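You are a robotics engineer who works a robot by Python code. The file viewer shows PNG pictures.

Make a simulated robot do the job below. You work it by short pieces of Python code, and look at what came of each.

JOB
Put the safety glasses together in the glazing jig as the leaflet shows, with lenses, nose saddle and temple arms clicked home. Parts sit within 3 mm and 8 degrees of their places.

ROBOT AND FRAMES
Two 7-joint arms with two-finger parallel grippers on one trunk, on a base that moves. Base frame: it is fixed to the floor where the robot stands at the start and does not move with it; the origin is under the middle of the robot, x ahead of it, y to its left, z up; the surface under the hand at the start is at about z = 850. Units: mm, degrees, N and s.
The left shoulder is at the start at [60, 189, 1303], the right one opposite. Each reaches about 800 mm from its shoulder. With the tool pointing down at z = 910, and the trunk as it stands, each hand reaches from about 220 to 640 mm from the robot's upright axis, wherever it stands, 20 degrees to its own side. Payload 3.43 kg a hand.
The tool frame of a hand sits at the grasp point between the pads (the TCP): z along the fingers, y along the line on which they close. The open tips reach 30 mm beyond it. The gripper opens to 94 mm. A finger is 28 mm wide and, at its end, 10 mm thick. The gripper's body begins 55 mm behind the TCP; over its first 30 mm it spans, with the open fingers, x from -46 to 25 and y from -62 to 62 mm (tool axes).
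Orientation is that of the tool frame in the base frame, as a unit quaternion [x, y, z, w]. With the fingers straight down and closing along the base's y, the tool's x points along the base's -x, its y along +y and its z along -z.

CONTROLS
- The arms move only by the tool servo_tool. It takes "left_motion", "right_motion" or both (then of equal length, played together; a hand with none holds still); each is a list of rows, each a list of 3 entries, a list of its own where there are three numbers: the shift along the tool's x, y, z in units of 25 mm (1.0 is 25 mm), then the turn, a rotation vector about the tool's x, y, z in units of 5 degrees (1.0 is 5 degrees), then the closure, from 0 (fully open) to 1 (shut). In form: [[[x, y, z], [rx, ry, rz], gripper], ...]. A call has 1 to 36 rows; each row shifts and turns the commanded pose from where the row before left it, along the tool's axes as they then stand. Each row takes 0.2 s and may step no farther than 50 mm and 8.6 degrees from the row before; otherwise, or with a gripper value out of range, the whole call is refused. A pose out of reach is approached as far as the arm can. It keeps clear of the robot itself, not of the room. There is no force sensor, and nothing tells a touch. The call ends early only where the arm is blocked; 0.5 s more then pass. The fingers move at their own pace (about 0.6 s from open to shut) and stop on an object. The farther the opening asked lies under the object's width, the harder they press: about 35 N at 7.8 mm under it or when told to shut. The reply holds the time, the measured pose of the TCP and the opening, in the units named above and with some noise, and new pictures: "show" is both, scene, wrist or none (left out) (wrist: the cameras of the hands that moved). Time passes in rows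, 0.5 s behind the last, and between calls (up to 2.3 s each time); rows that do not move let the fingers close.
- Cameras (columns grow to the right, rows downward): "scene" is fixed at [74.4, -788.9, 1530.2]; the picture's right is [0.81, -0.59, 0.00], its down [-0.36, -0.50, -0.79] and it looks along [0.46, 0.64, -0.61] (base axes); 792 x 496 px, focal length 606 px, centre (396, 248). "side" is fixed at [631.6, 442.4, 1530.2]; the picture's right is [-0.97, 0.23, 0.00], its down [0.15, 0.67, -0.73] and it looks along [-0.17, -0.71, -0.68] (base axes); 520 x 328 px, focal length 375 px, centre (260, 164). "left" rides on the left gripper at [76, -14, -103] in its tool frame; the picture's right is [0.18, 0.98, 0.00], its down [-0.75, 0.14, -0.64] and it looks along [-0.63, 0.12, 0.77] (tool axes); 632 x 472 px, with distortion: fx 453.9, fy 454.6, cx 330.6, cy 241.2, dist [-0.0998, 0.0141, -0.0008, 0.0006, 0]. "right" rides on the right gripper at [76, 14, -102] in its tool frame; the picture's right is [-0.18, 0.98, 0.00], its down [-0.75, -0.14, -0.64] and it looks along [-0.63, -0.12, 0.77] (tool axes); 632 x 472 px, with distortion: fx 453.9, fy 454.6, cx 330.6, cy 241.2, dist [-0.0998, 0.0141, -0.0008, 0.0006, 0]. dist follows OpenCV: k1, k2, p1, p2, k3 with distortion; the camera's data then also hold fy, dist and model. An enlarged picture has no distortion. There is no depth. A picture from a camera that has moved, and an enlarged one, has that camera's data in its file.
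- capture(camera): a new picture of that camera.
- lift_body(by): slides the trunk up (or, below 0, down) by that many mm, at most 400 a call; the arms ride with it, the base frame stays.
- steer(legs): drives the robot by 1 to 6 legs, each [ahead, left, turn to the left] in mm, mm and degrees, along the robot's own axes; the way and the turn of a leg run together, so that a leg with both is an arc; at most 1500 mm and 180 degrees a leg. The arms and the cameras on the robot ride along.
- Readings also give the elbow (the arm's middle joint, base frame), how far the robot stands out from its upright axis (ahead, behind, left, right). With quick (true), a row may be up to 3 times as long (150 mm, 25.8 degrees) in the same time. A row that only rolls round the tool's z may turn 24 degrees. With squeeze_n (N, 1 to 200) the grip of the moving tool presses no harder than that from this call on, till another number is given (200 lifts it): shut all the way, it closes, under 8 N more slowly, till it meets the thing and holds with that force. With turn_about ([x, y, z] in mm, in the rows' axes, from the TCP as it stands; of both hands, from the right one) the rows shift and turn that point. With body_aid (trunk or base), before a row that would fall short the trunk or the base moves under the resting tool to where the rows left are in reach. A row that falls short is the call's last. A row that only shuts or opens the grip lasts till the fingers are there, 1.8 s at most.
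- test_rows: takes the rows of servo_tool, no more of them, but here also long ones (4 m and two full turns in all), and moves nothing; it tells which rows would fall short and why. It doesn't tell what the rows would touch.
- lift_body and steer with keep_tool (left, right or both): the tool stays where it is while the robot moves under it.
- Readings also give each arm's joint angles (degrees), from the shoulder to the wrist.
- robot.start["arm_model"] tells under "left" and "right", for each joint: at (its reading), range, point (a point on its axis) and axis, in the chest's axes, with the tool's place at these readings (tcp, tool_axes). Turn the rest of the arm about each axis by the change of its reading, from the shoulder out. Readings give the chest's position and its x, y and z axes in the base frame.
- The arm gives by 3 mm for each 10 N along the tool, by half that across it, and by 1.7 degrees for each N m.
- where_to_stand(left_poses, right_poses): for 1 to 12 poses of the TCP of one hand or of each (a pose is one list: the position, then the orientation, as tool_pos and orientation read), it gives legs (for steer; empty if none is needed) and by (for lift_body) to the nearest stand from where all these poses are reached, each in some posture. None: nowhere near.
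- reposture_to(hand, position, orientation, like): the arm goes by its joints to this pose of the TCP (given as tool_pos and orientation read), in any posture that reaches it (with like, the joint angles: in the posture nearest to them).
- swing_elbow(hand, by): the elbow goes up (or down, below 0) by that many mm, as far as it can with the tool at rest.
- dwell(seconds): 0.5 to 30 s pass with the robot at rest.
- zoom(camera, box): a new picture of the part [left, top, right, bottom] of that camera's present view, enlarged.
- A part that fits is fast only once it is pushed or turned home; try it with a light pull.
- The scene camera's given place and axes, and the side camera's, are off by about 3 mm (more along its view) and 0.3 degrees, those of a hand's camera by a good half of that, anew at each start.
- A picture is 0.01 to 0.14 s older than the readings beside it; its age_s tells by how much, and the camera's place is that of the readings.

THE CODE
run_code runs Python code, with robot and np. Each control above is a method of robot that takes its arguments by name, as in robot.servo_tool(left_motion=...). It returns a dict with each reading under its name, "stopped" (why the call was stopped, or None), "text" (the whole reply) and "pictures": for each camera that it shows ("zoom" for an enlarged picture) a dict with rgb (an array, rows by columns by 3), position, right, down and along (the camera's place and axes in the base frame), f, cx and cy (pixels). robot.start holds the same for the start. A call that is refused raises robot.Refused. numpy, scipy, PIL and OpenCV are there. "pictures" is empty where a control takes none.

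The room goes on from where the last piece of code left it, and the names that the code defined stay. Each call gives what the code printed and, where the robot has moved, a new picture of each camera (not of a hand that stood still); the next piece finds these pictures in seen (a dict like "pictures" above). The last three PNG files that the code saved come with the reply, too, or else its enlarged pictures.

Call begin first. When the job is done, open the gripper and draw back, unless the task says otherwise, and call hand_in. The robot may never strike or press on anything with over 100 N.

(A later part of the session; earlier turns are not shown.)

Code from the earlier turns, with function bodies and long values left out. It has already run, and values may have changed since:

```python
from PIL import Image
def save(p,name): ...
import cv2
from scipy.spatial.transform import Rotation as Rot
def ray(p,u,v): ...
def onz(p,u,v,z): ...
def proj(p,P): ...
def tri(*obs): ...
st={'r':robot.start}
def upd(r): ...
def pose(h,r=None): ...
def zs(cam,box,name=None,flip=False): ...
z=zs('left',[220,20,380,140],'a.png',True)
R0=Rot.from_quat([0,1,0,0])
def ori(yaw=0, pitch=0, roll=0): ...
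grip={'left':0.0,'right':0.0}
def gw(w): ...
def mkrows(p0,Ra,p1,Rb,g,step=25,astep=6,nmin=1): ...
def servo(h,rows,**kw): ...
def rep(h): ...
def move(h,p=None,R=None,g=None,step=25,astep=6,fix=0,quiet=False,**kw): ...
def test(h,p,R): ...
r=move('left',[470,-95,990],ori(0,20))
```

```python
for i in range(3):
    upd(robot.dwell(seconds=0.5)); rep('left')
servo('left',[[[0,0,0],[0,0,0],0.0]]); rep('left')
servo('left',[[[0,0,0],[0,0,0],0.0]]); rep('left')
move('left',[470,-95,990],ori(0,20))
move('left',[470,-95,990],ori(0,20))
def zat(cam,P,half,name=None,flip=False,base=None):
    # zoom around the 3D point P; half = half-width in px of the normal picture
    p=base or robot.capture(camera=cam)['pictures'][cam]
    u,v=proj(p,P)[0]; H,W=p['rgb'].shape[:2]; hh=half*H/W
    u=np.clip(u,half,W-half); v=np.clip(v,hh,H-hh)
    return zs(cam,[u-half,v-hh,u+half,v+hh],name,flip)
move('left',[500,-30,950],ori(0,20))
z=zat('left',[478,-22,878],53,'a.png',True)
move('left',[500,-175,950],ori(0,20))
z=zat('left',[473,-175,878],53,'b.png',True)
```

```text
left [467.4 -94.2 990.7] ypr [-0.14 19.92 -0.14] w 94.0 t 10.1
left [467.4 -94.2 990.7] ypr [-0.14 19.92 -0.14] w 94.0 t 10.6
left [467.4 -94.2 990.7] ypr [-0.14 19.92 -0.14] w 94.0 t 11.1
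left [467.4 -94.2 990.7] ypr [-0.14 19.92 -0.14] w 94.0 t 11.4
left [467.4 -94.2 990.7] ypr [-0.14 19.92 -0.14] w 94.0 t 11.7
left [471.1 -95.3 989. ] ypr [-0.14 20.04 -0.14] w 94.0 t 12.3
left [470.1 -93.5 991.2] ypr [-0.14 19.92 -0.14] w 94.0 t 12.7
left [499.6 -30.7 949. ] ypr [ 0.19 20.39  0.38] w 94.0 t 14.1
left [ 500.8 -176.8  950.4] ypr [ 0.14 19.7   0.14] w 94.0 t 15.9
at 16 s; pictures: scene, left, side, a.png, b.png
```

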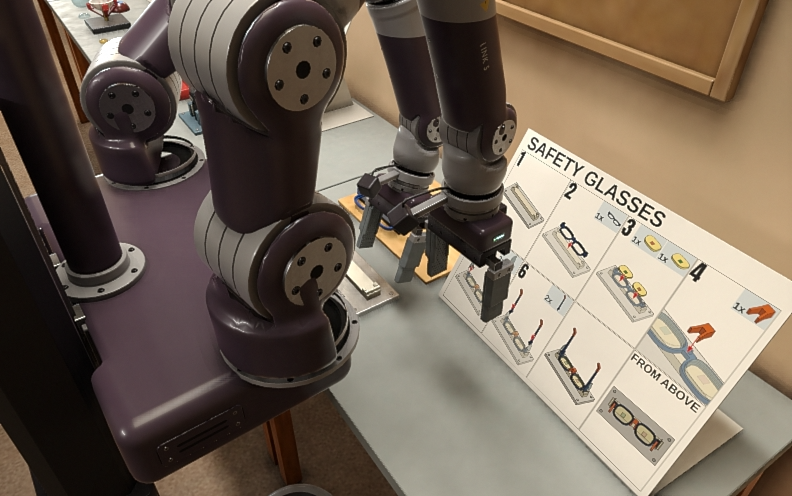

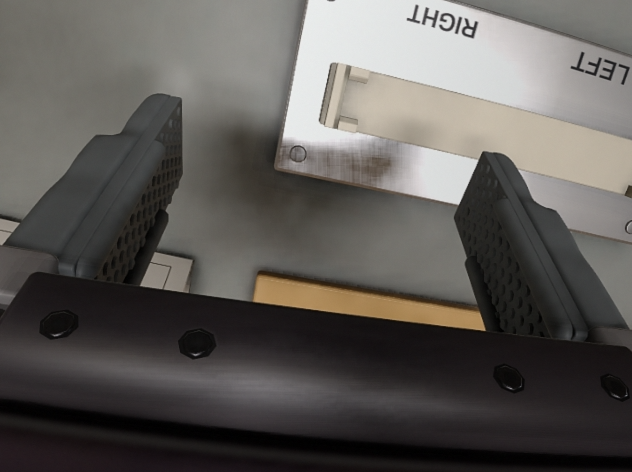

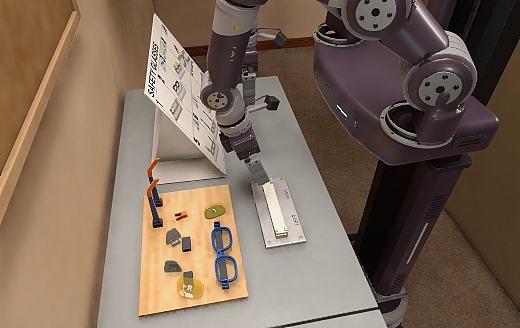

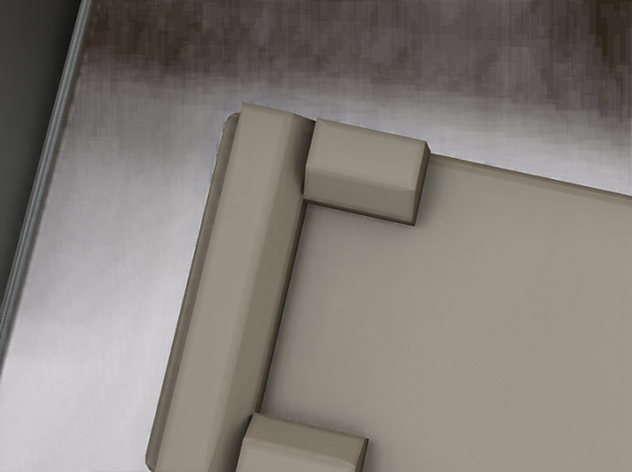

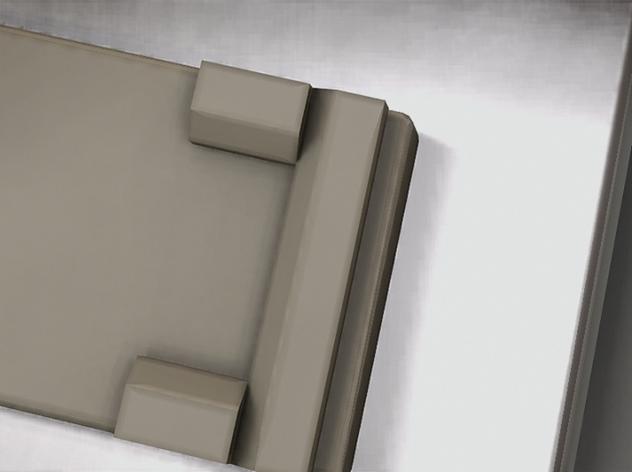

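```python
def box(x,y,z,n=(3,3,4)):
    return np.array(np.meshgrid(np.linspace(*x,n[0]),np.linspace(*y,n[1]),np.linspace(*z,n[2]))).reshape(3,-1).T
def handpts(h,w=94):
    s=-1 if h=='left' else 1
    return np.vstack([box((-14,14),(w/2,w/2+15),(-55,30),(2,2,6)),box((-14,14),(-w/2-15,-w/2),(-55,30),(2,2,6)),box((-46,30),(-64,64),(-135,-55),(5,8,5)),box((30,105),(s*14-25,s*14+25),(-135,-80),(4,3,3)),box((-50,50),(-50,50),(-260,-135),(4,4,5))])
temples=[np.array([735,-109.]),np.array([732,-170.])]
def clear(h,p,R,w=94):
    P=R.apply(handpts(h,w))+p
    out={}
    d=1e9
    for t in temples:
        dx=np.maximum(np.abs(P[:,0]-(t[0]-8))-18,0);dy=np.maximum(np.abs(P[:,1]-t[1])-5,0);dz=np.maximum(P[:,2]-1006,0)
        d=min(d,np.sqrt(dx**2+dy**2+dz**2).min())
    out['temple']=d
    n=np.array([-258,0,149.]);n/=np.linalg.norm(n)
    dl=np.maximum((P-[560,0,858])@n,0);dy=np.maximum(P[:,1]+234,0);dz=np.maximum(P[:,2]-1120,0)
    out['leaf']=np.sqrt(dl**2+dy**2+dz**2).min()
    out['zmin']=P[:,2].min()
    return {k:round(float(v),1) for k,v in out.items()}
def pathclear(h,p,R,w=94):
    p0,Ra=pose(h);dv=(Ra.inv()*R).as_rotvec();res={}
    for t in np.linspace(0,1,15):
        c=clear(h,p0+(np.array(p)-p0)*t,Ra*Rot.from_rotvec(dv*t),w)
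        for k in c: res[k]=min(res.get(k,1e9),c[k])
    return res
# nominal camera in tool frame
def camtool(h,p,r):
    P,R=pose(h,r)
    return R.inv().apply(np.array(p['position'])-P),R.inv().apply(np.array([p['right'],p['down'],p['along']]))
for h in ('left','right'):
    pp=robot.capture(camera=h)['pictures'][h]; print(h,*camtool(h,pp,st['r']), repr(pp['along'].tolist()))
CT={h:camtool(h,robot.capture(camera=h)['pictures'][h],st['r']) for h in ('left','right')}
def lookpose(h,T,R,d,u=330,v=130):
    c,A=CT[h]; dr=A[2]+A[0]*(u-330.6)/454+A[1]*(v-241.2)/454; dr/=np.linalg.norm(dr)
    return np.array(T,float)-R.apply(c+dr*d)
TL=np.array([610.5,-118,866]);TR=np.array([681.4,65,875.6])
plan=[(TL,0,10,220,330,100),(TL,0,-10,260,330,220),(TL,-45,5,230,330,150),(TL,-90,10,240,330,120),(TR,-90,5,230,300,140),(TR,-45,15,230,330,100),(TR,0,20,230,330,80),(TR,0,-5,240,330,220),(TR,45,10,240,330,140),(TR,80,5,260,330,140)]
for T,y,pi,d,u,v in plan:
    R=ori(y,pi);p=lookpose('left',T,R,d,u,v);print(y,pi,p,clear('left',p,R))
```

```text
left [  76.978  -14.455 -102.804] [[ 0.182  0.983  0.001]
 [-0.753  0.14  -0.643]
 [-0.632  0.117  0.766]] [0.3367, 0.1193, -0.934]
right [  75.674   15.151 -101.949] [[-0.185  0.983  0.001]
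 [-0.754 -0.141 -0.641]
 [-0.63  -0.119  0.768]] [0.6286, -0.1174, -0.7688]
0 10 [ 621.338 -118.592  965.759] {'temple': 30.4, 'leaf': 51.4, 'zmin': 933.8}
0 -10 [ 515.521 -131.786  954.81 ] {'temple': 155.1, 'leaf': 69.7, 'zmin': 922.8}
-45 5 [ 590.756 -105.586  967.427] {'temple': 39.9, 'leaf': 77.8, 'zmin': 936.3}
-90 10 [ 606.912 -115.231  982.879] {'temple': 40.1, 'leaf': 56.8, 'zmin': 950.9}
-90 5 [691.593  85.855 978.694] {'temple': 141.2, 'leaf': 256.3, 'zmin': 947.6}
-45 15 [693.372  51.224 983.928] {'temple': 73.7, 'leaf': 183.8, 'zmin': 951.3}
0 20 [717.962  65.271 982.229] {'temple': 107.3, 'leaf': 235.3, 'zmin': 949.3}
0 -5 [607.793  53.386 957.546] {'temple': 111.6, 'leaf': 223.4, 'zmin': 926.4}
45 10 [676.468  52.684 989.664] {'temple': 99.4, 'leaf': 200.8, 'zmin': 957.7}
80 5 [ 683.021   34.682 1006.641] {'temple': 96.5, 'leaf': 165.8, 'zmin': 975.5}
at 16 s; pictures: none, as the robot has not moved
```

```python
def label(z,which):
    a=z['rgb'].astype(float);r,g,b=a[...,0],a[...,1],a[...,2]
    if which=='L': m=(g>r*1.25)&(g>50)&(g>b*1.05)
    else: m=(r>g*1.9)&(r>80)&(b>g*0.6)
    m=cv2.morphologyEx(m.astype(np.uint8),cv2.MORPH_OPEN,np.ones((2,2),np.uint8))
    n,lab,stt,cen=cv2.connectedComponentsWithStats(m)
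    if n<2: return None
    k=1+np.argmax(stt[1:,4]);pts=np.argwhere(lab==k)[:,::-1].astype(np.int32)
    hull=cv2.convexHull(pts);M=cv2.moments(hull)
    return M['m10']/M['m00'],M['m01']/M['m00'],M['m00']
def safemove(h,p,R,**kw):
    c=pathclear(h,p,R)
    if c['temple']<25 or c['leaf']<25:
        p0,Ra=pose(h);zt=max(1060,p0[2],p[2])
        move(h,[p0[0],p0[1],zt],Ra,quiet=True);c=pathclear(h,[p[0],p[1],zt],R);assert c['temple']>15 and c['leaf']>15,c
        move(h,[p[0],p[1],zt],R,quiet=True)
    return move(h,p,R,**kw)
views=[]
move('left',[520,-130,990],ori(0,10))
for T,y,pi,d,u,v in [plan[i] for i in (1,0,2,3,4,5,6,7,8,9)]:
    R=ori(y,pi);p=lookpose('left',T,R,d,u,v)
    r=safemove('left',p,R)
    if r['stopped']: break
    upd(robot.dwell(seconds=0.5))
    full=robot.capture(camera='left')['pictures']['left']
    z=zat('left',T,75,base=full);w='L' if T is TL else 'R'
    l=label(z,w);print(w,l)
    views.append(dict(full=full,z=z,w=w,l=l))
def sheet(ims,name,cols=3,scale=1.0):
    ims=[cv2.resize(np.ascontiguousarray(i),None,fx=scale,fy=scale,interpolation=cv2.INTER_AREA) for i in ims]
    H=max(i.shape[0] for i in ims);W=max(i.shape[1] for i in ims);rows=-(-len(ims)//cols)
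    o=np.zeros((H*rows,W*cols,3),np.uint8)
    for k,i in enumerate(ims): o[k//cols*H:k//cols*H+i.shape[0],k%cols*W:k%cols*W+i.shape[1]]=i
    Image.fromarray(o).save(name)
sheet([v['z']['rgb'][::-1,::-1] for v in views],'a.png',4,0.6)
```

```text
left [ 518.5 -129.5  991.2] ypr [ 0.   10.21  0.  ] w 94.0 t 17.0
left [ 516.  -130.8  956.7] ypr [  0.  -10.1   0. ] w 94.0 t 18.9
L (324.9470418470418, 202.4021645021645, 4620.0)
left [ 621.  -119.2  966.2] ypr [0.13 9.98 0.13] w 94.0 t 21.2
L (324.6975443591438, 204.7583676512956, 9834.5)
left [ 591.3 -105.5  968.9] ypr [-44.98   4.81  -0.38] w 94.0 t 23.6
L (299.12997298624754, 207.95999099541584, 8144.0)
left [ 607.1 -114.3  981.3] ypr [-90.17  10.15  -0.1 ] w 94.0 t 26.2
L (292.6122866894198, 216.32919640086877, 8057.5)
left [692.5  84.7 980.9] ypr [-89.58   5.1    0.26] w 94.0 t 32.1
R (302.7440452082007, 193.18345580435494, 8641.5)
left [691.6  51.7 982.1] ypr [-45.4   15.22  -0.26] w 94.0 t 34.7
R (301.1502057613169, 207.58504801097394, 8019.0)
left [693.6  52.3 981.4] ypr [-43.5   15.19  -0.37] w 94.0 t 35.9
R (302.4405345580173, 200.66085355510043, 8056.5)
left [606.4  54.  957. ] ypr [ 0.23 -5.04 -0.01] w 94.0 t 38.4
R (330.34992856357843, 203.68593618346338, 4549.5)
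left [677.1  53.4 990.7] ypr [44.95  9.92  0.01] w 94.0 t 41.6
R (336.3276572449362, 213.8801106405048, 5784.5)
left [ 682.5   35.7 1008.3] ypr [80.42  4.89  0.08] w 94.0 t 43.7
R (327.8933318229874, 221.2606479383779, 4414.0)
at 44 s; pictures: scene, left, side, a.png
```

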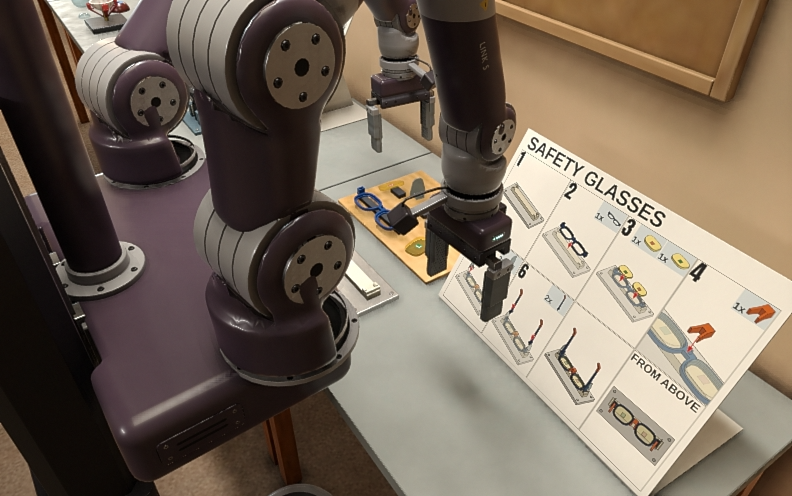

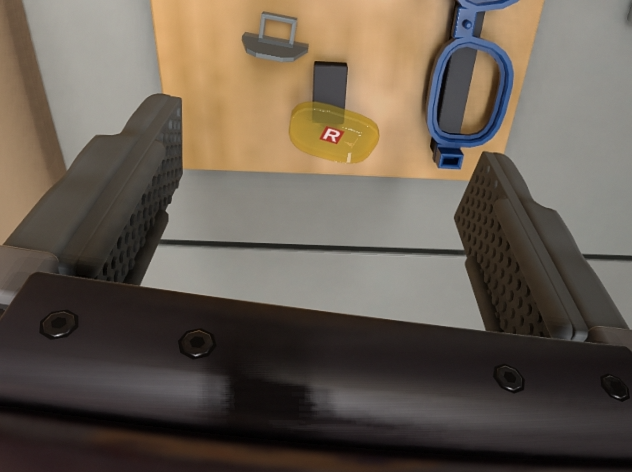

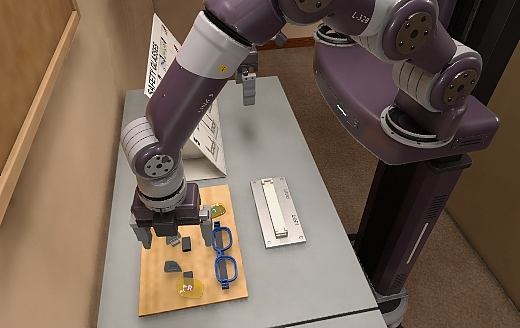

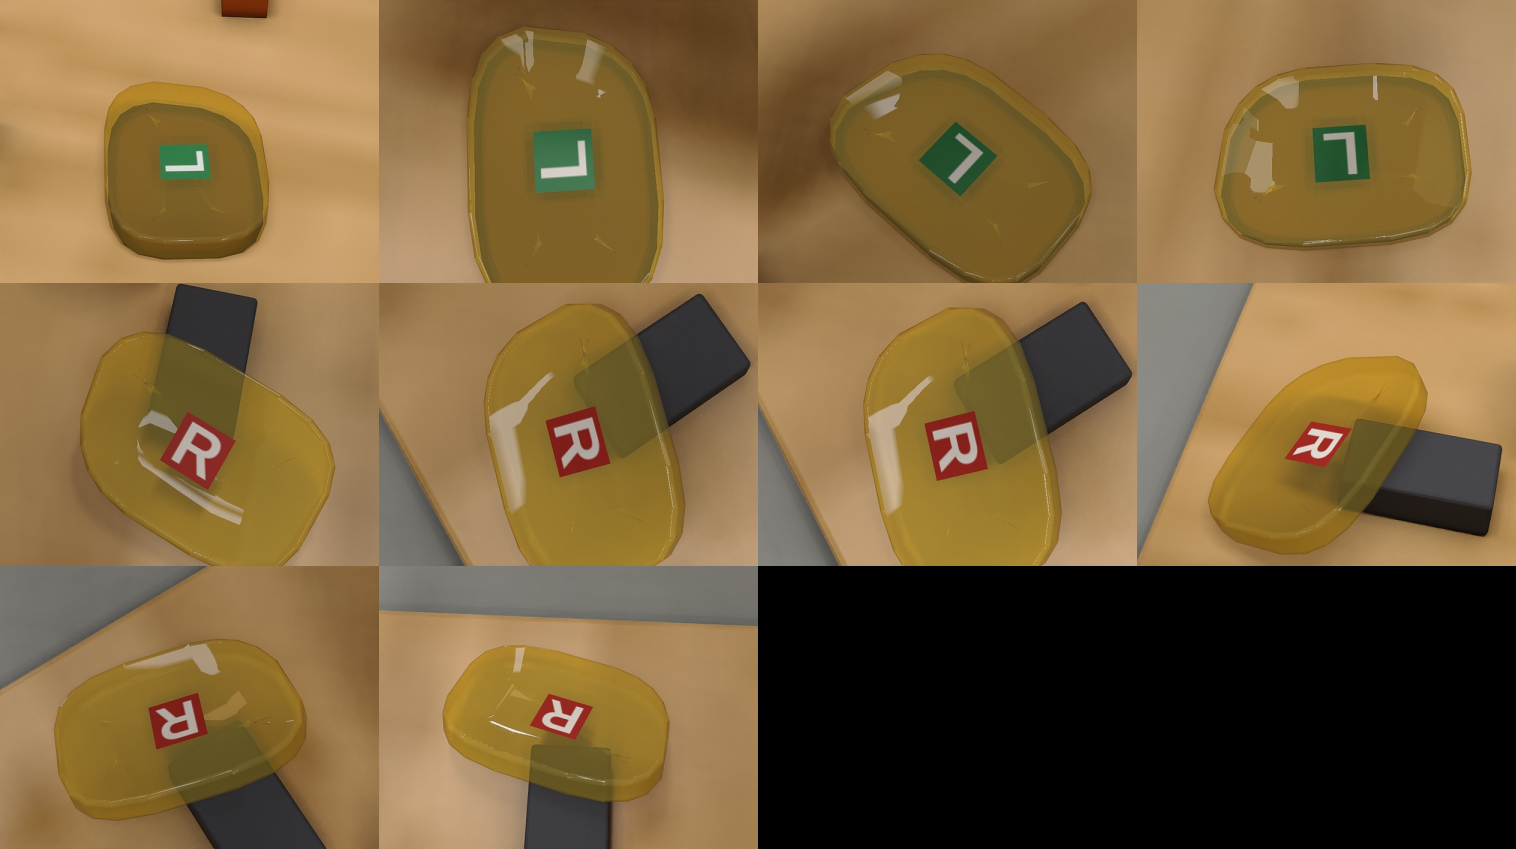

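```python
from scipy.optimize import least_squares
CAL={'left':np.zeros(6),'right':np.zeros(6)}
def corr(p,x):
    q=dict(p);A=np.array([p['right'],p['down'],p['along']],float)
    U,_,Vt=np.linalg.svd(A);A=U@Vt
    q['position']=np.array(p['position'])+A.T@x[:3]
    A2=Rot.from_rotvec(np.radians(x[3:6])).as_matrix().T@A
    q['right'],q['down'],q['along']=A2
    return q
def calib(views,keys,init):
    def res(x):
        o=[]
        for v in views:
            q=corr(v['z'],x[:6]);k=keys.index(v['w']);X=x[6+3*k:9+3*k]
            d=(X-q['position'])@q['along']
            o+=list((proj(q,X)[0]-v['l'][:2])/q['f']*d/0.15)
        return np.r_[o,x[:3]/2,x[3:6]/0.2]
    s=least_squares(res,np.r_[np.zeros(6),np.ravel(init)])
    print('x',s.x[:6],'\npts',s.x[6:].reshape(-1,3),'\nres mm',np.round(s.fun[:-6]*0.15,2).reshape(-1,2).T,'\nsd',np.sqrt(np.diag(np.linalg.inv(s.jac.T@s.jac))))
    return s.x
x=calib(views,['L','R'],[TL,TR])
```

```text
x [ 1.053 -2.499  4.952 -0.48  -0.229  0.212] 
pts [[ 607.961 -117.489  862.327]
 [ 679.299   66.192  869.489]] 
res mm [[-0.17 -0.62  0.59  0.01 -0.58  0.8   0.71 -0.27 -0.62  0.14]
 [ 0.42 -0.32 -0.59  0.04  1.23 -0.57  0.21 -1.05  0.29  0.32]] 
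sd [0.67  0.811 1.406 0.162 0.152 0.124 0.121 0.098 0.735 0.081 0.079 0.746]
at 44 s; pictures: none, as the robot has not moved
```

```python
TL=x[6:9].copy();TR=x[9:12].copy();CAL['left']=x[:6].copy()
R=ori(0,10);p=lookpose('left',TL,R,220,330,100)
safemove('left',[620,30,1040],R);safemove('left',p,R)
bx=[330-53,95-40,330+53,95+40]
def obs():
    z=zs('left',bx);l=label(z,'L');q=corr(z,CAL['left'])
    return z,l,onz(q,l[0],l[1],TL[2])
z0,l0,X0=obs();p0,Rr=pose('left');cum=np.zeros(3)
q0=corr(z0,CAL['left'])
for d in [(0,0,0),(1,0,0),(1,0,0),(1,0,0),(-1,0,0),(-1,0,0),(-1,0,0),(0,1,0),(0,1,0),(0,1,0),(0,-1,0),(0,-1,0),(0,-1,0),(-5,0,0),(5,0,0),(0,5,0),(0,-5,0),(0,0,5),(0,0,-5)]:
    d=np.array(d,float);cum+=d
    servo('left',[[(R.inv().apply(d)/25).tolist(),[0,0,0],0.0]]);upd(robot.dwell(seconds=0.5))
    z,l,X=obs();pp,RR=pose('left')
    print('cmd',cum,'read',np.round(pp-p0,1),np.round(np.degrees((RR*Rr.inv()).as_rotvec()),2),'img',np.round(X0-onz(q0,l[0],l[1],TL[2]),2)[:2],'label est',np.round(X-TL,2)[:2])
```

```text
left [ 619.4   29.4 1037.4] ypr [ 0.14 10.21  0.24] w 94.0 t 47.4
left [ 619.  -119.3  965.2] ypr [ 0.12 10.21  0.01] w 94.0 t 49.4
cmd [0. 0. 0.] read [0.1 0.2 0.2] [-0.11 -0.    0.01] img [0.13 0.45] label est [-0.79 -0.67]
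cmd [1. 0. 0.] read [ 0.5  1.1 -0.4] [-0.11 -0.    0.01] img [0.95 0.15] label est [-1.03 -0.36]
cmd [2. 0. 0.] read [ 2.9  0.6 -0.9] [-0.11 -0.    0.01] img [ 1.96 -0.03] label est [-0.73  0.23]
cmd [3. 0. 0.] read [ 3.6  1.  -2. ] [-0.11 -0.    0.01] img [2.91 0.59] label est [-1.06  0.83]
cmd [2. 0. 0.] read [ 2.4  1.7 -1.5] [-0.11 -0.    0.01] img [1.74 0.78] label est [-0.51  0.23]
cmd [1. 0. 0.] read [ 2.   1.3 -1.3] [-0.11 -0.    0.01] img [1.36 0.37] label est [-0.51  0.23]
cmd [0. 0. 0.] read [ 0.6  0.8 -0.8] [-0.11 -0.    0.01] img [0.15 0.55] label est [-0.66  0.31]
cmd [0. 1. 0.] read [ 0.3  2.4 -2.3] [-0.11 -0.    0.01] img [0.83 1.74] label est [-0.66  0.34]
cmd [0. 2. 0.] read [ 2.7  3.5 -1.1] [-0.11 -0.    0.01] img [1.03 2.28] label est [-1.31 -0.15]
cmd [0. 3. 0.] read [ 0.   4.  -1.7] [-0.11 -0.    0.01] img [0.44 3.27] label est [ 0.26 -0.35]
cmd [0. 2. 0.] read [ 1.7  3.  -1.5] [-0.11 -0.    0.01] img [0.86 2.31] label est [0.36 0.88]
cmd [0. 1. 0.] read [ 2.   2.2 -0.6] [-0.11 -0.    0.01] img [1.09 1.12] label est [-1.26  0.91]
cmd [0. 0. 0.] read [ 2.   1.  -0.9] [-0.11 -0.    0.01] img [ 1.1  -0.28] label est [-0.19 -0.45]
cmd [-5.  0.  0.] read [-3.2  0.7 -2.2] [-0.11 -0.    0.01] img [-4.51 -0.52] label est [-1.3  -1.21]
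cmd [0. 0. 0.] read [ 2.3 -0.1 -1.2] [-0.11 -0.    0.01] img [ 0.52 -0.33] label est [-0.22  0.12]
cmd [0. 5. 0.] read [ 0.6  4.  -1.5] [-0.11 -0.    0.01] img [0.15 3.8 ] label est [-0.48  0.41]
cmd [0. 0. 0.] read [ 0.7  0.5 -0.7] [-0.11 -0.    0.01] img [-0.15 -0.1 ] label est [ 0.82 -1.23]
cmd [0. 0. 5.] read [0.1 0.5 3.4] [-0.11 -0.    0.01] img [0.5  0.14] label est [-0.72  0.63]
cmd [0. 0. 0.] read [ 1.1  1.1 -1.6] [-0.11 -0.    0.01] img [-0.34  0.2 ] label est [-0.73 -0.72]
at 69 s; pictures: scene, left, side, 163_zoom.png, 166_zoom.png, 169_zoom.png
```

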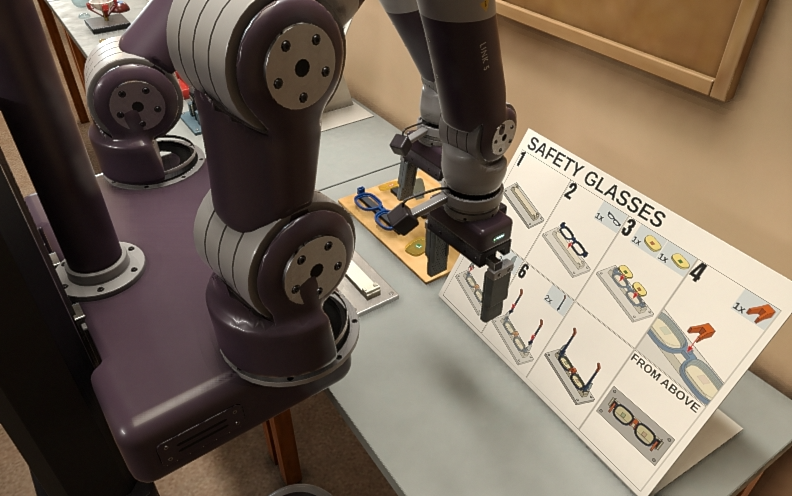

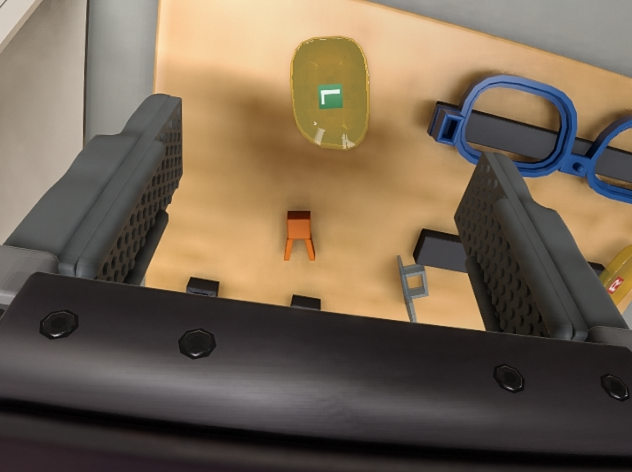

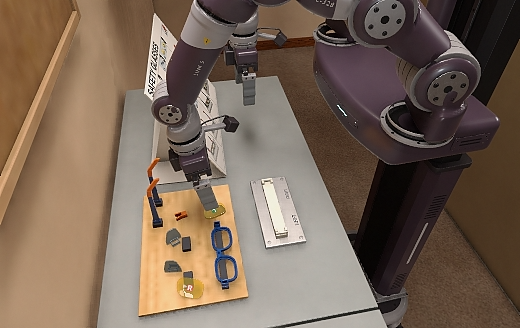

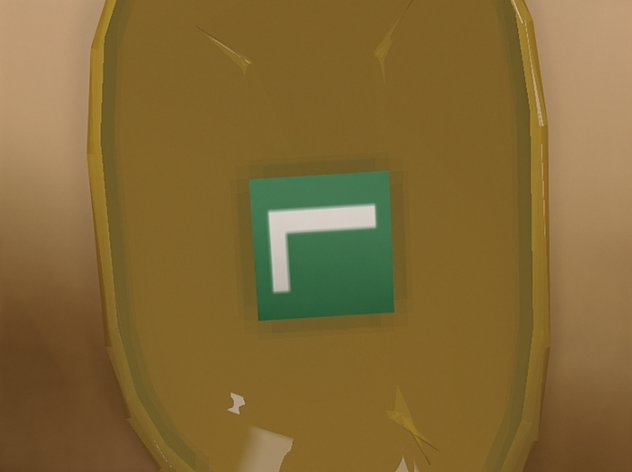

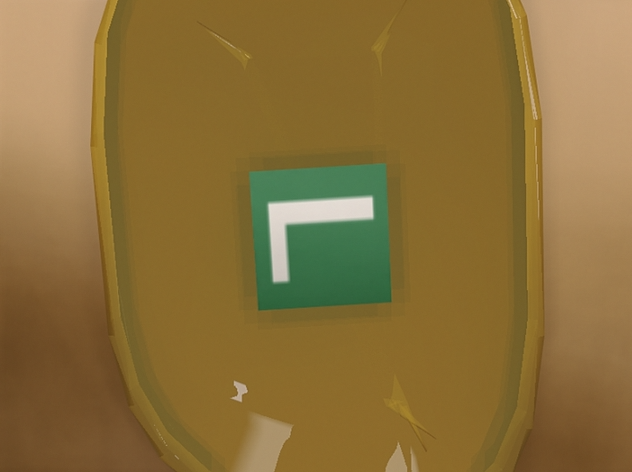

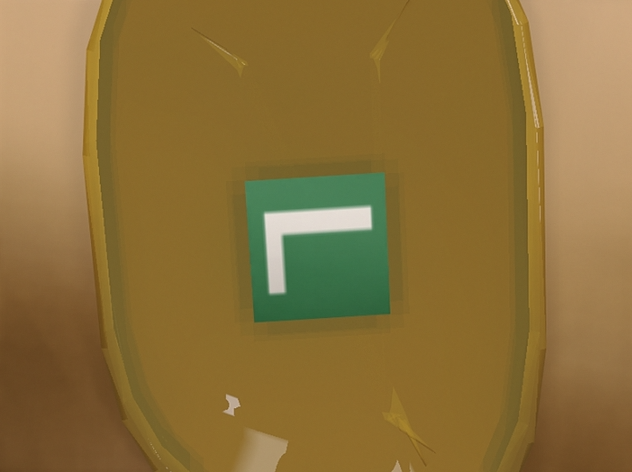

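```python
def calib(views,keys,init,sig=0.65):
    def res(x):
        o=[]
        for v in views:
            q=corr(v['z'],x[:6]);k=keys.index(v['w']);X=x[6+3*k:9+3*k]
            d=(X-q['position'])@q['along']
            o+=list((proj(q,X)[0]-v['l'][:2])/q['f']*d/sig)
        return np.r_[o,x[:3]/1.8,x[3:6]/0.18]
    s=least_squares(res,np.r_[np.zeros(6),np.ravel(init)])
    print('x',s.x[:6],'\npts',s.x[6:].reshape(-1,3),'\nres mm',np.round(s.fun[:-6]*sig,2).reshape(-1,2).T,'\nsd',np.sqrt(np.diag(np.linalg.inv(s.jac.T@s.jac))))
    return s.x
x=calib(views,['L','R'],[TL,TR])
# nominal camera-in-tool, averaged
acc=[];ims=[];fz={}
for w in (94,40,16,0):
    servo('left',[[[0,0,0],[0,0,0],gw(w)]]*2);upd(robot.dwell(seconds=0.5))
    f=robot.capture(camera='left')['pictures']['left'];acc.append(camtool('left',f,st['r']));print(st['r']['left_width'],acc[-1][0])
    fz[w]=(f,st['r']['left_width'],zs('left',[330-105,170-79,330+105,170+79]))
    ims.append(fz[w][2]['rgb'])
servo('left',[[[0,0,0],[0,0,0],0.0]]*2)
ims[0]=zs('left',[100,80,260,200])['rgb']
sheet(ims,'a.png',2)
```

```text
x [ 0.383  0.739  0.804 -0.067 -0.014  0.041] 
pts [[ 607.849 -117.445  863.988]
 [ 679.187   66.136  871.236]] 
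res mm [[-0.4  -0.42  0.6   0.01 -0.42  0.84  0.74 -0.51 -0.56  0.16]
 [ 0.42 -0.26 -0.68  0.08  1.32 -0.58  0.19 -1.23  0.25  0.6 ]] 
sd [0.734 0.968 1.669 0.167 0.164 0.172 0.494 0.408 1.453 0.322 0.327 1.491]
94.0 [  78.492  -15.982 -103.291]
40.2 [  78.148  -14.777 -100.696]
16.3 [  77.367  -14.221 -103.184]
0.0 [  77.147  -15.409 -101.169]
at 75 s; pictures: scene, side, a.png
```

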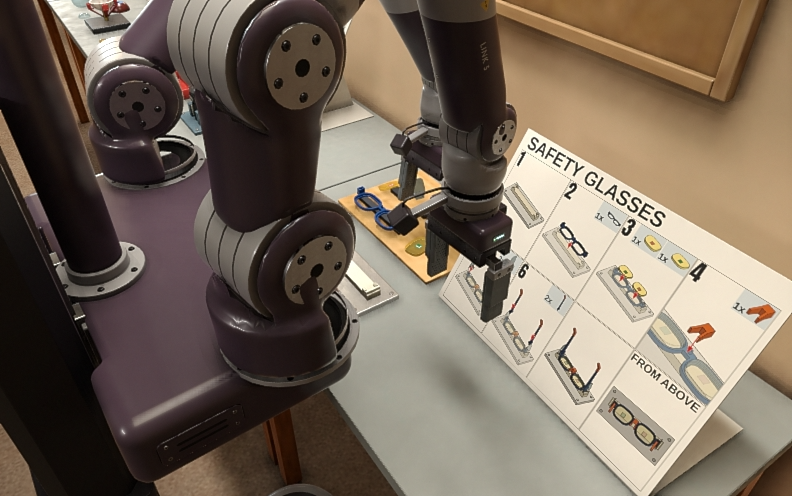

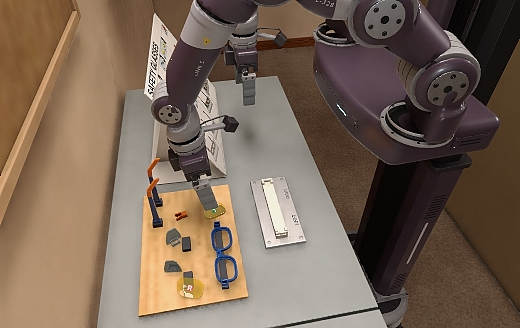

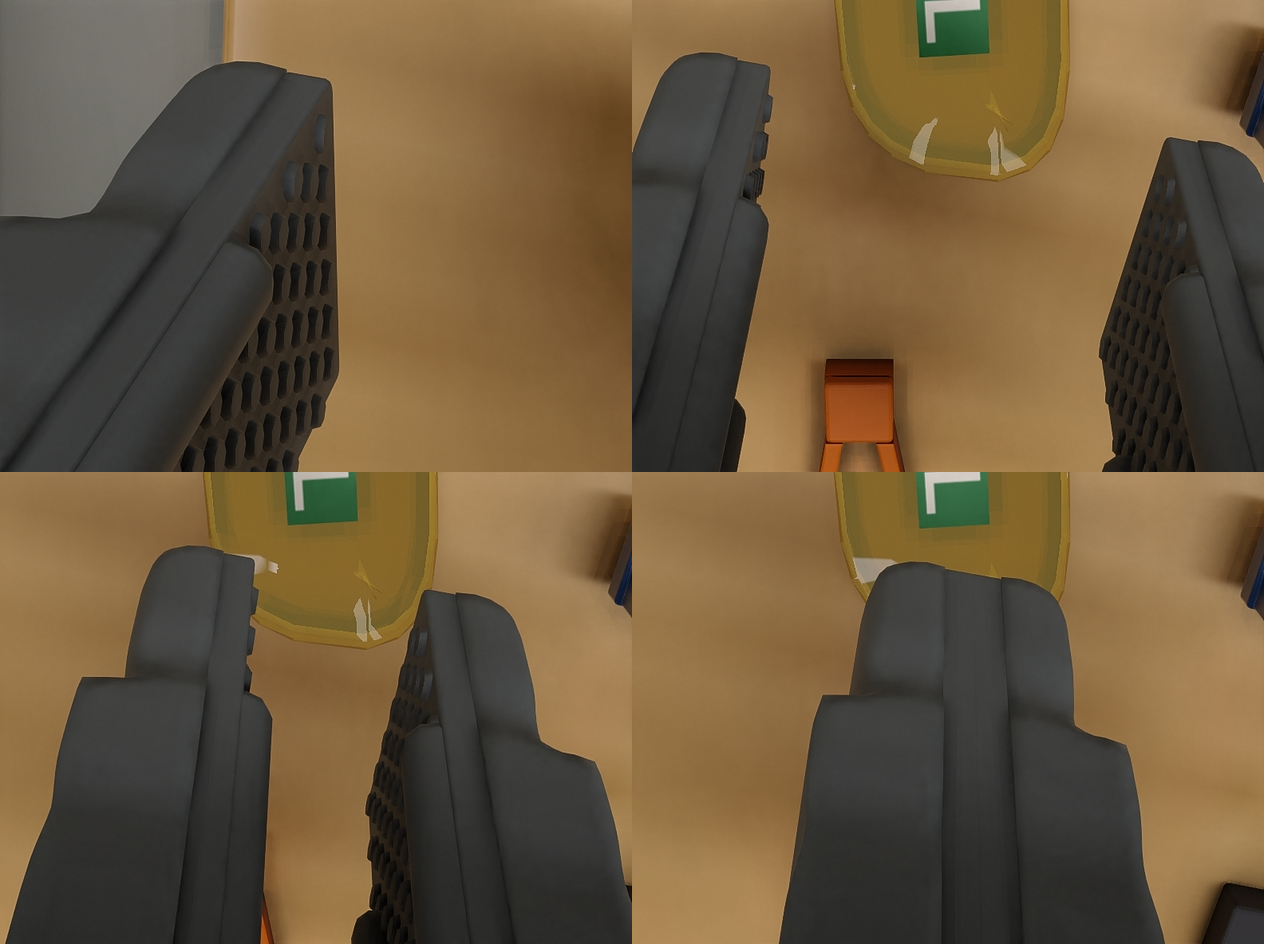

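```python
A=np.mean([a[1] for a in acc]+[CT['left'][1]],0);print(A)
U,_,Vt=np.linalg.svd(A);AL=U@Vt
def toolcam(p,c,A):
    q=dict(p);q['position']=np.array(c,float);q['right'],q['down'],q['along']=A;return q
z94=zs('left',[100,80,260,200]);z94b=zs('left',[430,135,590,255],'a.png')
cN=np.array([76,-14,-103.])
def ony(p,u,v,y):
    o,d=ray(p,u,v);return o+d*(y-o[1])/d[1]
for z,uv,y in [(z94,(331,81),-47),(z94,(338,372),-47),(fz[40][2],(138,66),-20.1),(fz[40][2],(535,139),20.1),(fz[40][2],(467,348),20.1),(fz[16][2],(254,86),-8.15),(fz[16][2],(426,119),8.15),(fz[0][2],(340.5,101.5),0)]:
    q=toolcam(z,cN,AL);print(y,onz(q,*uv,30))
```

```text
[[ 0.185  0.983  0.001]
 [-0.752  0.142 -0.644]
 [-0.633  0.119  0.765]]
-47 [ 14.083 -48.896  30.   ]
-47 [-13.686 -48.979  30.   ]
-20.1 [ 14.091 -21.599  30.   ]
20.1 [13.745 21.622 30.   ]
20.1 [-14.663  21.489  30.   ]
-8.15 [14.141 -9.325 30.   ]
8.15 [13.838  9.432 30.   ]
0 [14.113  0.004 30.   ]
at 75 s; pictures: a.png
```

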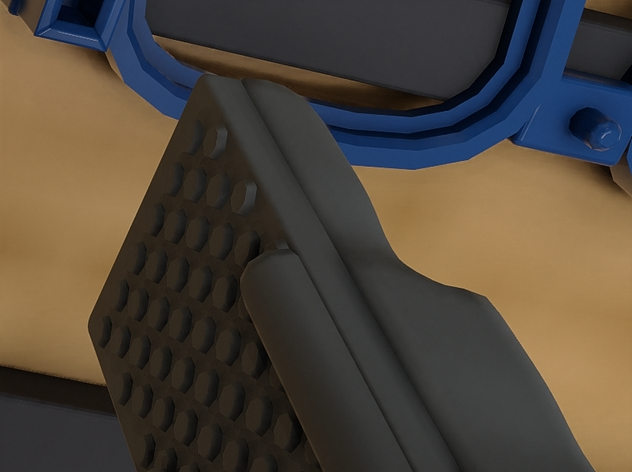

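```python
tipobs=[(z94,(331,81),14,-47),(z94,(338,372),-14,-47),(z94b,(203,73),14,47),(z94b,(88,328),-14,47),(fz[40][2],(138,66),14,-20.1),(fz[40][2],(535,139),14,20.1),(fz[40][2],(467,348),-14,20.1),(fz[16][2],(254,86),14,-8.15),(fz[16][2],(426,119),14,8.15),(fz[0][2],(340.5,101.5),14,0)]
def res(x):
    o=[]
    for v in views:
        q=corr(v['z'],x[:6]);k=['L','R'].index(v['w']);X=x[6+3*k:9+3*k]
        d=(X-q['position'])@q['along']
        o+=list((proj(q,X)[0]-v['l'][:2])/q['f']*d/0.65)
    for z,uv,xx,yy in tipobs:
        q=corr(toolcam(z,cN+x[13:16],AL),x[:6]);X=np.array([xx*x[16]/14,yy+np.sign(yy)*x[12],30])
        d=(X-q['position'])@q['along']
        o+=list((proj(q,X)[0]-uv)/q['f']*d/0.2)
    return np.r_[o,x[:3]/1.8,x[3:6]/0.18,x[13:16]/0.3,(x[16]-14)/0.4]
s=least_squares(res,np.r_[np.zeros(6),TL,TR,1,0,0,0,14]);x=s.x
print(x,np.sqrt(np.diag(np.linalg.inv(s.jac.T@s.jac))));print(np.round(s.fun,1))
CAL['left']=x[:6].copy();TL=x[6:9].copy();TR=x[9:12].copy();cL=cN+x[13:16]
def W(p,h='left'): return corr(p,CAL[h])       # camera in world
def Tc(p): return corr(toolcam(p,cL,AL),CAL['left'])  # left camera in tool frame
def ortho(q,c,half,res=0.1,grid=5,plane=None):
    # top view: up=+x, left=+y
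    hx,hy=(half,half) if np.isscalar(half) else half
    xs=np.arange(hx,-hx,-res);ys=np.arange(hy,-hy,-res)
    X,Y=np.meshgrid(xs,ys,indexing='ij')
    P=np.stack([X.ravel()+c[0],Y.ravel()+c[1],np.full(X.size,float(c[2]))],1)
    uv=proj(q,P).astype(np.float32).reshape(*X.shape,2)
    im=cv2.remap(q['rgb'],uv[...,0],uv[...,1],cv2.INTER_CUBIC)
    if grid:
        ov=im.copy()
        for gx in np.arange(np.ceil((c[0]-hx)/grid)*grid,c[0]+hx,grid):
            r_=int(round((c[0]+hx-gx)/res));cv2.line(ov,(0,r_),(im.shape[1],r_),(255,255,255),1)
            if gx%(2*grid)==0: cv2.putText(im,'%g'%gx,(2,r_-2),0,0.4,(255,0,0),1);cv2.putText(ov,'%g'%gx,(2,r_-2),0,0.4,(255,0,0),1)
        for gy in np.arange(np.ceil((c[1]-hy)/grid)*grid,c[1]+hy,grid):
            c_=int(round((c[1]+hy-gy)/res));cv2.line(ov,(c_,0),(c_,im.shape[0]),(255,255,255),1)
            if gy%(2*grid)==0: cv2.putText(im,'%g'%gy,(c_+2,12),0,0.4,(255,0,0),1);cv2.putText(ov,'%g'%gy,(c_+2,12),0,0.4,(255,0,0),1)
        im=cv2.addWeighted(im,0.75,ov,0.25,0)
    return im
# survey of the frame
FV=[]
def shot(h,T,half):
    f=robot.capture(camera=h)['pictures'][h];return zat(h,T,half,base=W(f,h))
for (T,y,pi,d,v) in [([612,-35,880],0,15,210,100),([615,40,880],0,15,210,100),([615,40,880],-80,0,210,150),([612,-35,880],-80,0,220,150),([612,5,880],0,-15,230,170)]:
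    R=ori(y,pi);p=lookpose('left',T,R,d,330,v);print(clear('left',p,R))
    safemove('left',p,R);upd(robot.dwell(seconds=0.5))
    FV.append(shot('left',T,105 if pi>-10 else 180))
sheet([z['rgb'] for z in FV],'a.png',2)
```

```text
[   0.156   -0.594    2.703   -0.085    0.059   -0.193  607.667 -117.445
  862.373  679.044   66.114  869.323    1.069    0.133   -0.207    0.121
   13.88 ] [0.508 0.534 0.62  0.155 0.13  0.094 0.478 0.378 1.133 0.309 0.304 1.053
 0.134 0.264 0.229 0.292 0.093]
[-0.5  0.4 -0.3 -0.2  1.  -1.  -0.1  0.5 -0.7  2.   1.4 -0.4  1.2  0.7
 -0.8 -2.3 -0.5  0.6  0.6  1.  -0.3 -0.5 -0.2  1.5 -0.   0.7 -0.5 -0.5
  0.3  0.1  0.1 -0.8  0.4 -1.3 -0.3  0.4  0.1 -0.6 -0.   0.5  0.1 -0.3
  1.5 -0.5  0.3 -1.1  0.4 -0.7  0.4 -0.3]
{'temple': 18.7, 'leaf': 135.1, 'zmin': 935.9}
left [632.7 -35.  968.9] ypr [ 0.13 14.95  0.13] w 93.6 t 78.7
{'temple': 81.5, 'leaf': 210.1, 'zmin': 935.9}
left [636.1  40.  967.3] ypr [ 0.12 15.06  0.02] w 93.6 t 82.3
{'temple': 134.8, 'leaf': 251.0, 'zmin': 931.5}
left [608.3  61.8 960.4] ypr [-80.02  -0.24  -0.1 ] w 93.6 t 85.9
{'temple': 72.4, 'leaf': 183.6, 'zmin': 940.3}
left [602.7  -7.4 971.3] ypr [-80.02   0.16   0.01] w 93.6 t 87.4
{'temple': 136.6, 'leaf': 172.8, 'zmin': 928.0}
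left [549.1  -3.4 960.7] ypr [  0.09 -14.7    0.22] w 93.6 t 91.1
at 92 s; pictures: scene, left, side, a.png
```

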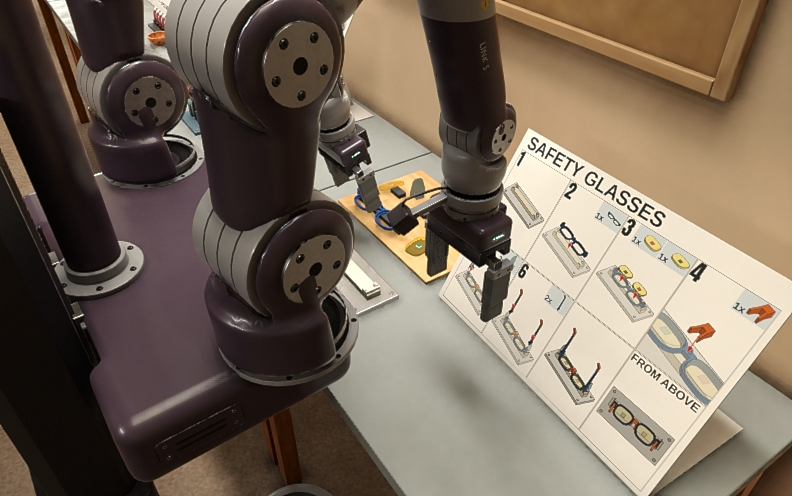

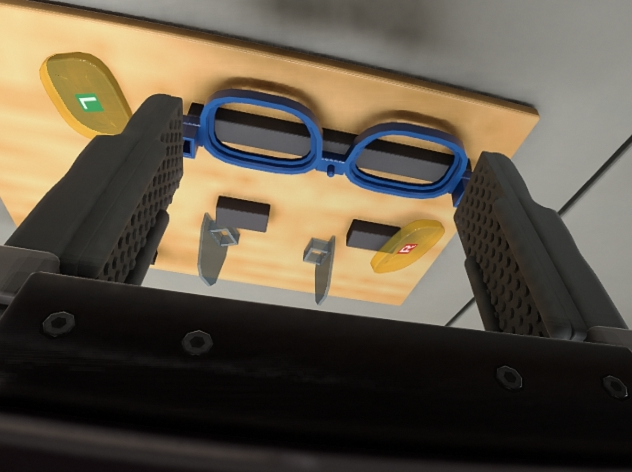

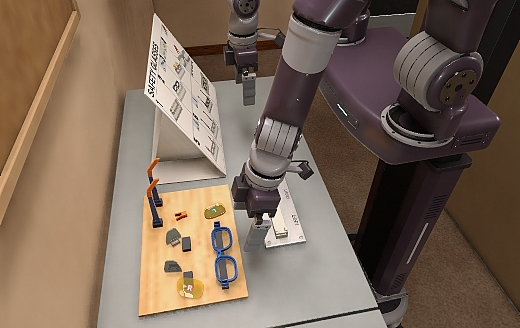

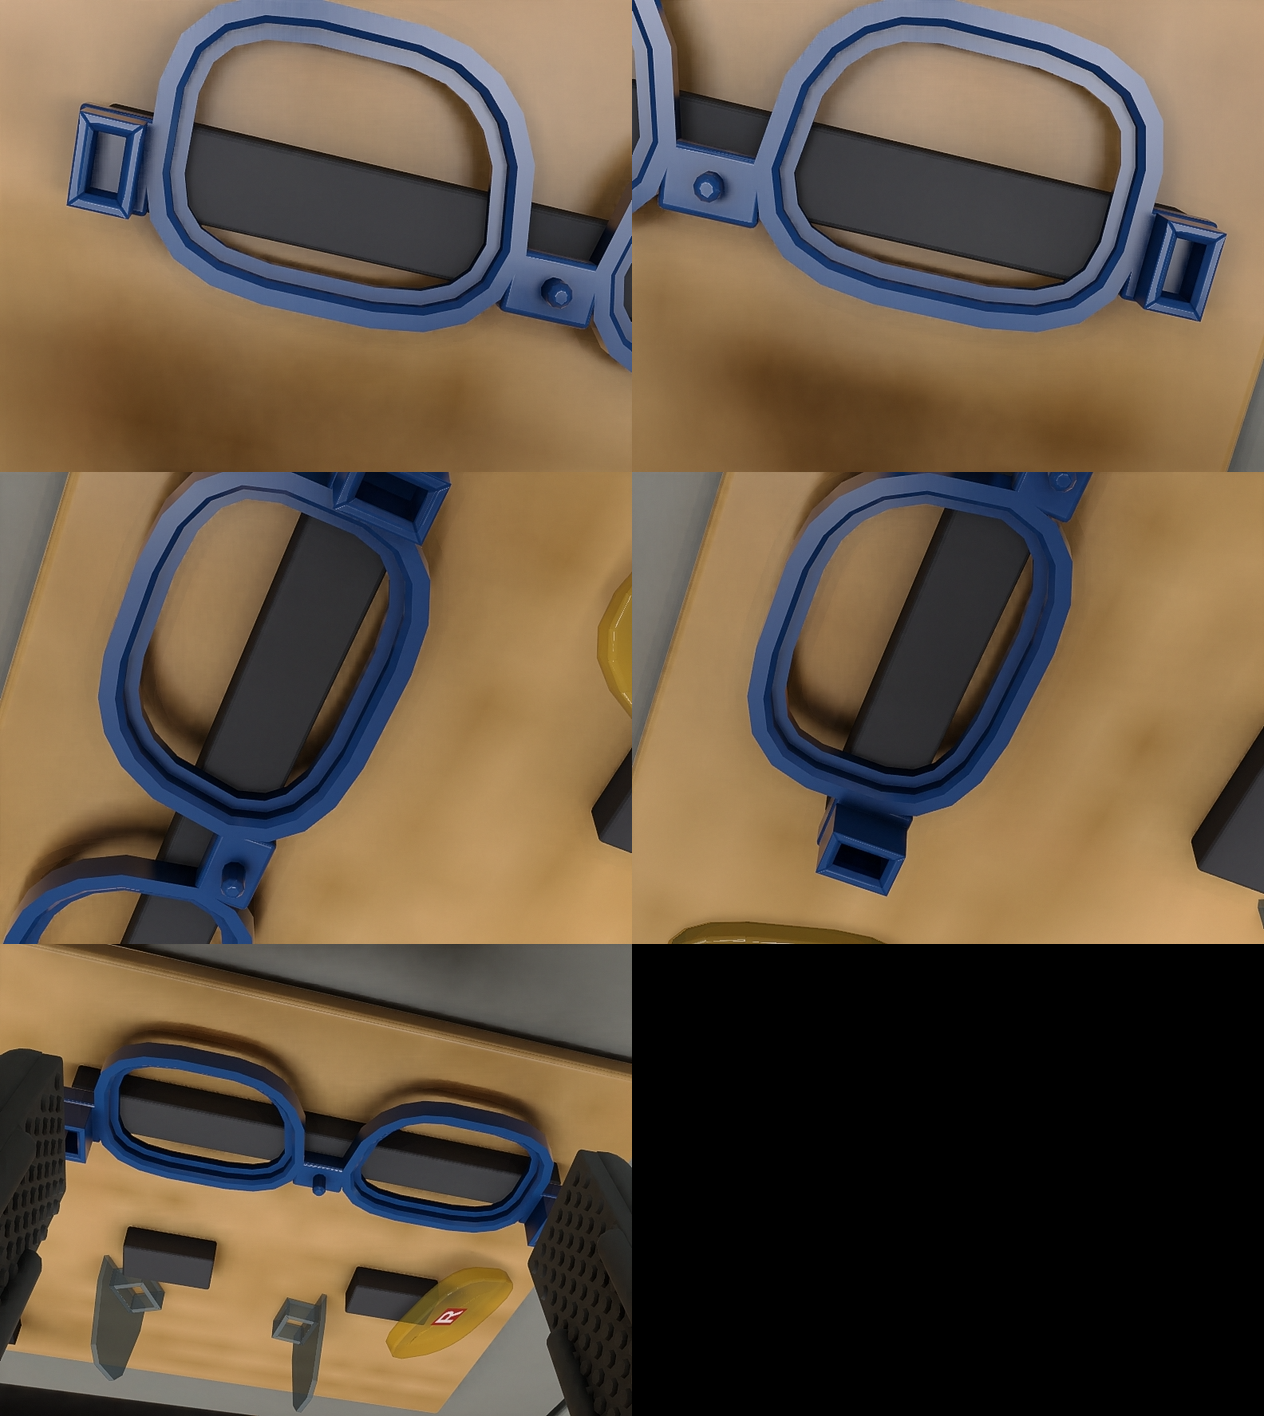

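```python
F=[W(z) for z in FV]
print('peg',*tri((F[0],560,297),(F[1],76,188),(F[2],231,417),(F[4],319,246)))
for a,b in [((143,124),(194,367)),((127,220),(274,389)),((67,206),(255,423)),((79,111),(184,402))]:
    print('sockR',*tri((F[0],*a),(F[3],*b)))
print('rim vtx',*tri((F[1],531,119),(F[2],171,0+20)))
print('bridge',*tri((F[0],590,327),(F[1],122,228),(F[2],275,372)))
print('bridge',*tri((F[0],501,310),(F[1],26,208),(F[2],252,438),(F[4],299,242)))
print('rimv',*tri((F[1],139,143),(F[2],160,335)))
ims=[]
for zz in (873,):
    ims+= [ortho(F[0],[605,-30,zz],(30,48),0.125),ortho(F[3],[605,-30,zz],(30,48),0.125),ortho(F[1],[608,42,zz],(30,48),0.125),ortho(F[2],[608,42,zz],(30,48),0.125)]
sheet(ims,'a.png',2)
```

```text
peg [613.464   4.567 880.316] [1.08, 0.34, 0.3, 1.46]
sockR [600.239 -62.276 884.3  ] [0.18, 0.18]
sockR [614.18  -62.918 882.554] [0.62, 0.62]
sockR [613.861 -71.839 881.192] [0.52, 0.52]
sockR [600.718 -71.465 881.883] [0.56, 0.56]
rim vtx [588.769  66.198 885.61 ] [3.97, 3.97]
bridge [618.478  11.17  873.872] [0.46, 0.5, 0.04]
bridge [618.366  -2.146 875.23 ] [1.85, 0.98, 0.69, 2.71]
rimv [602.328  12.136 875.328] [4.14, 4.14]
at 92 s; pictures: a.png
```

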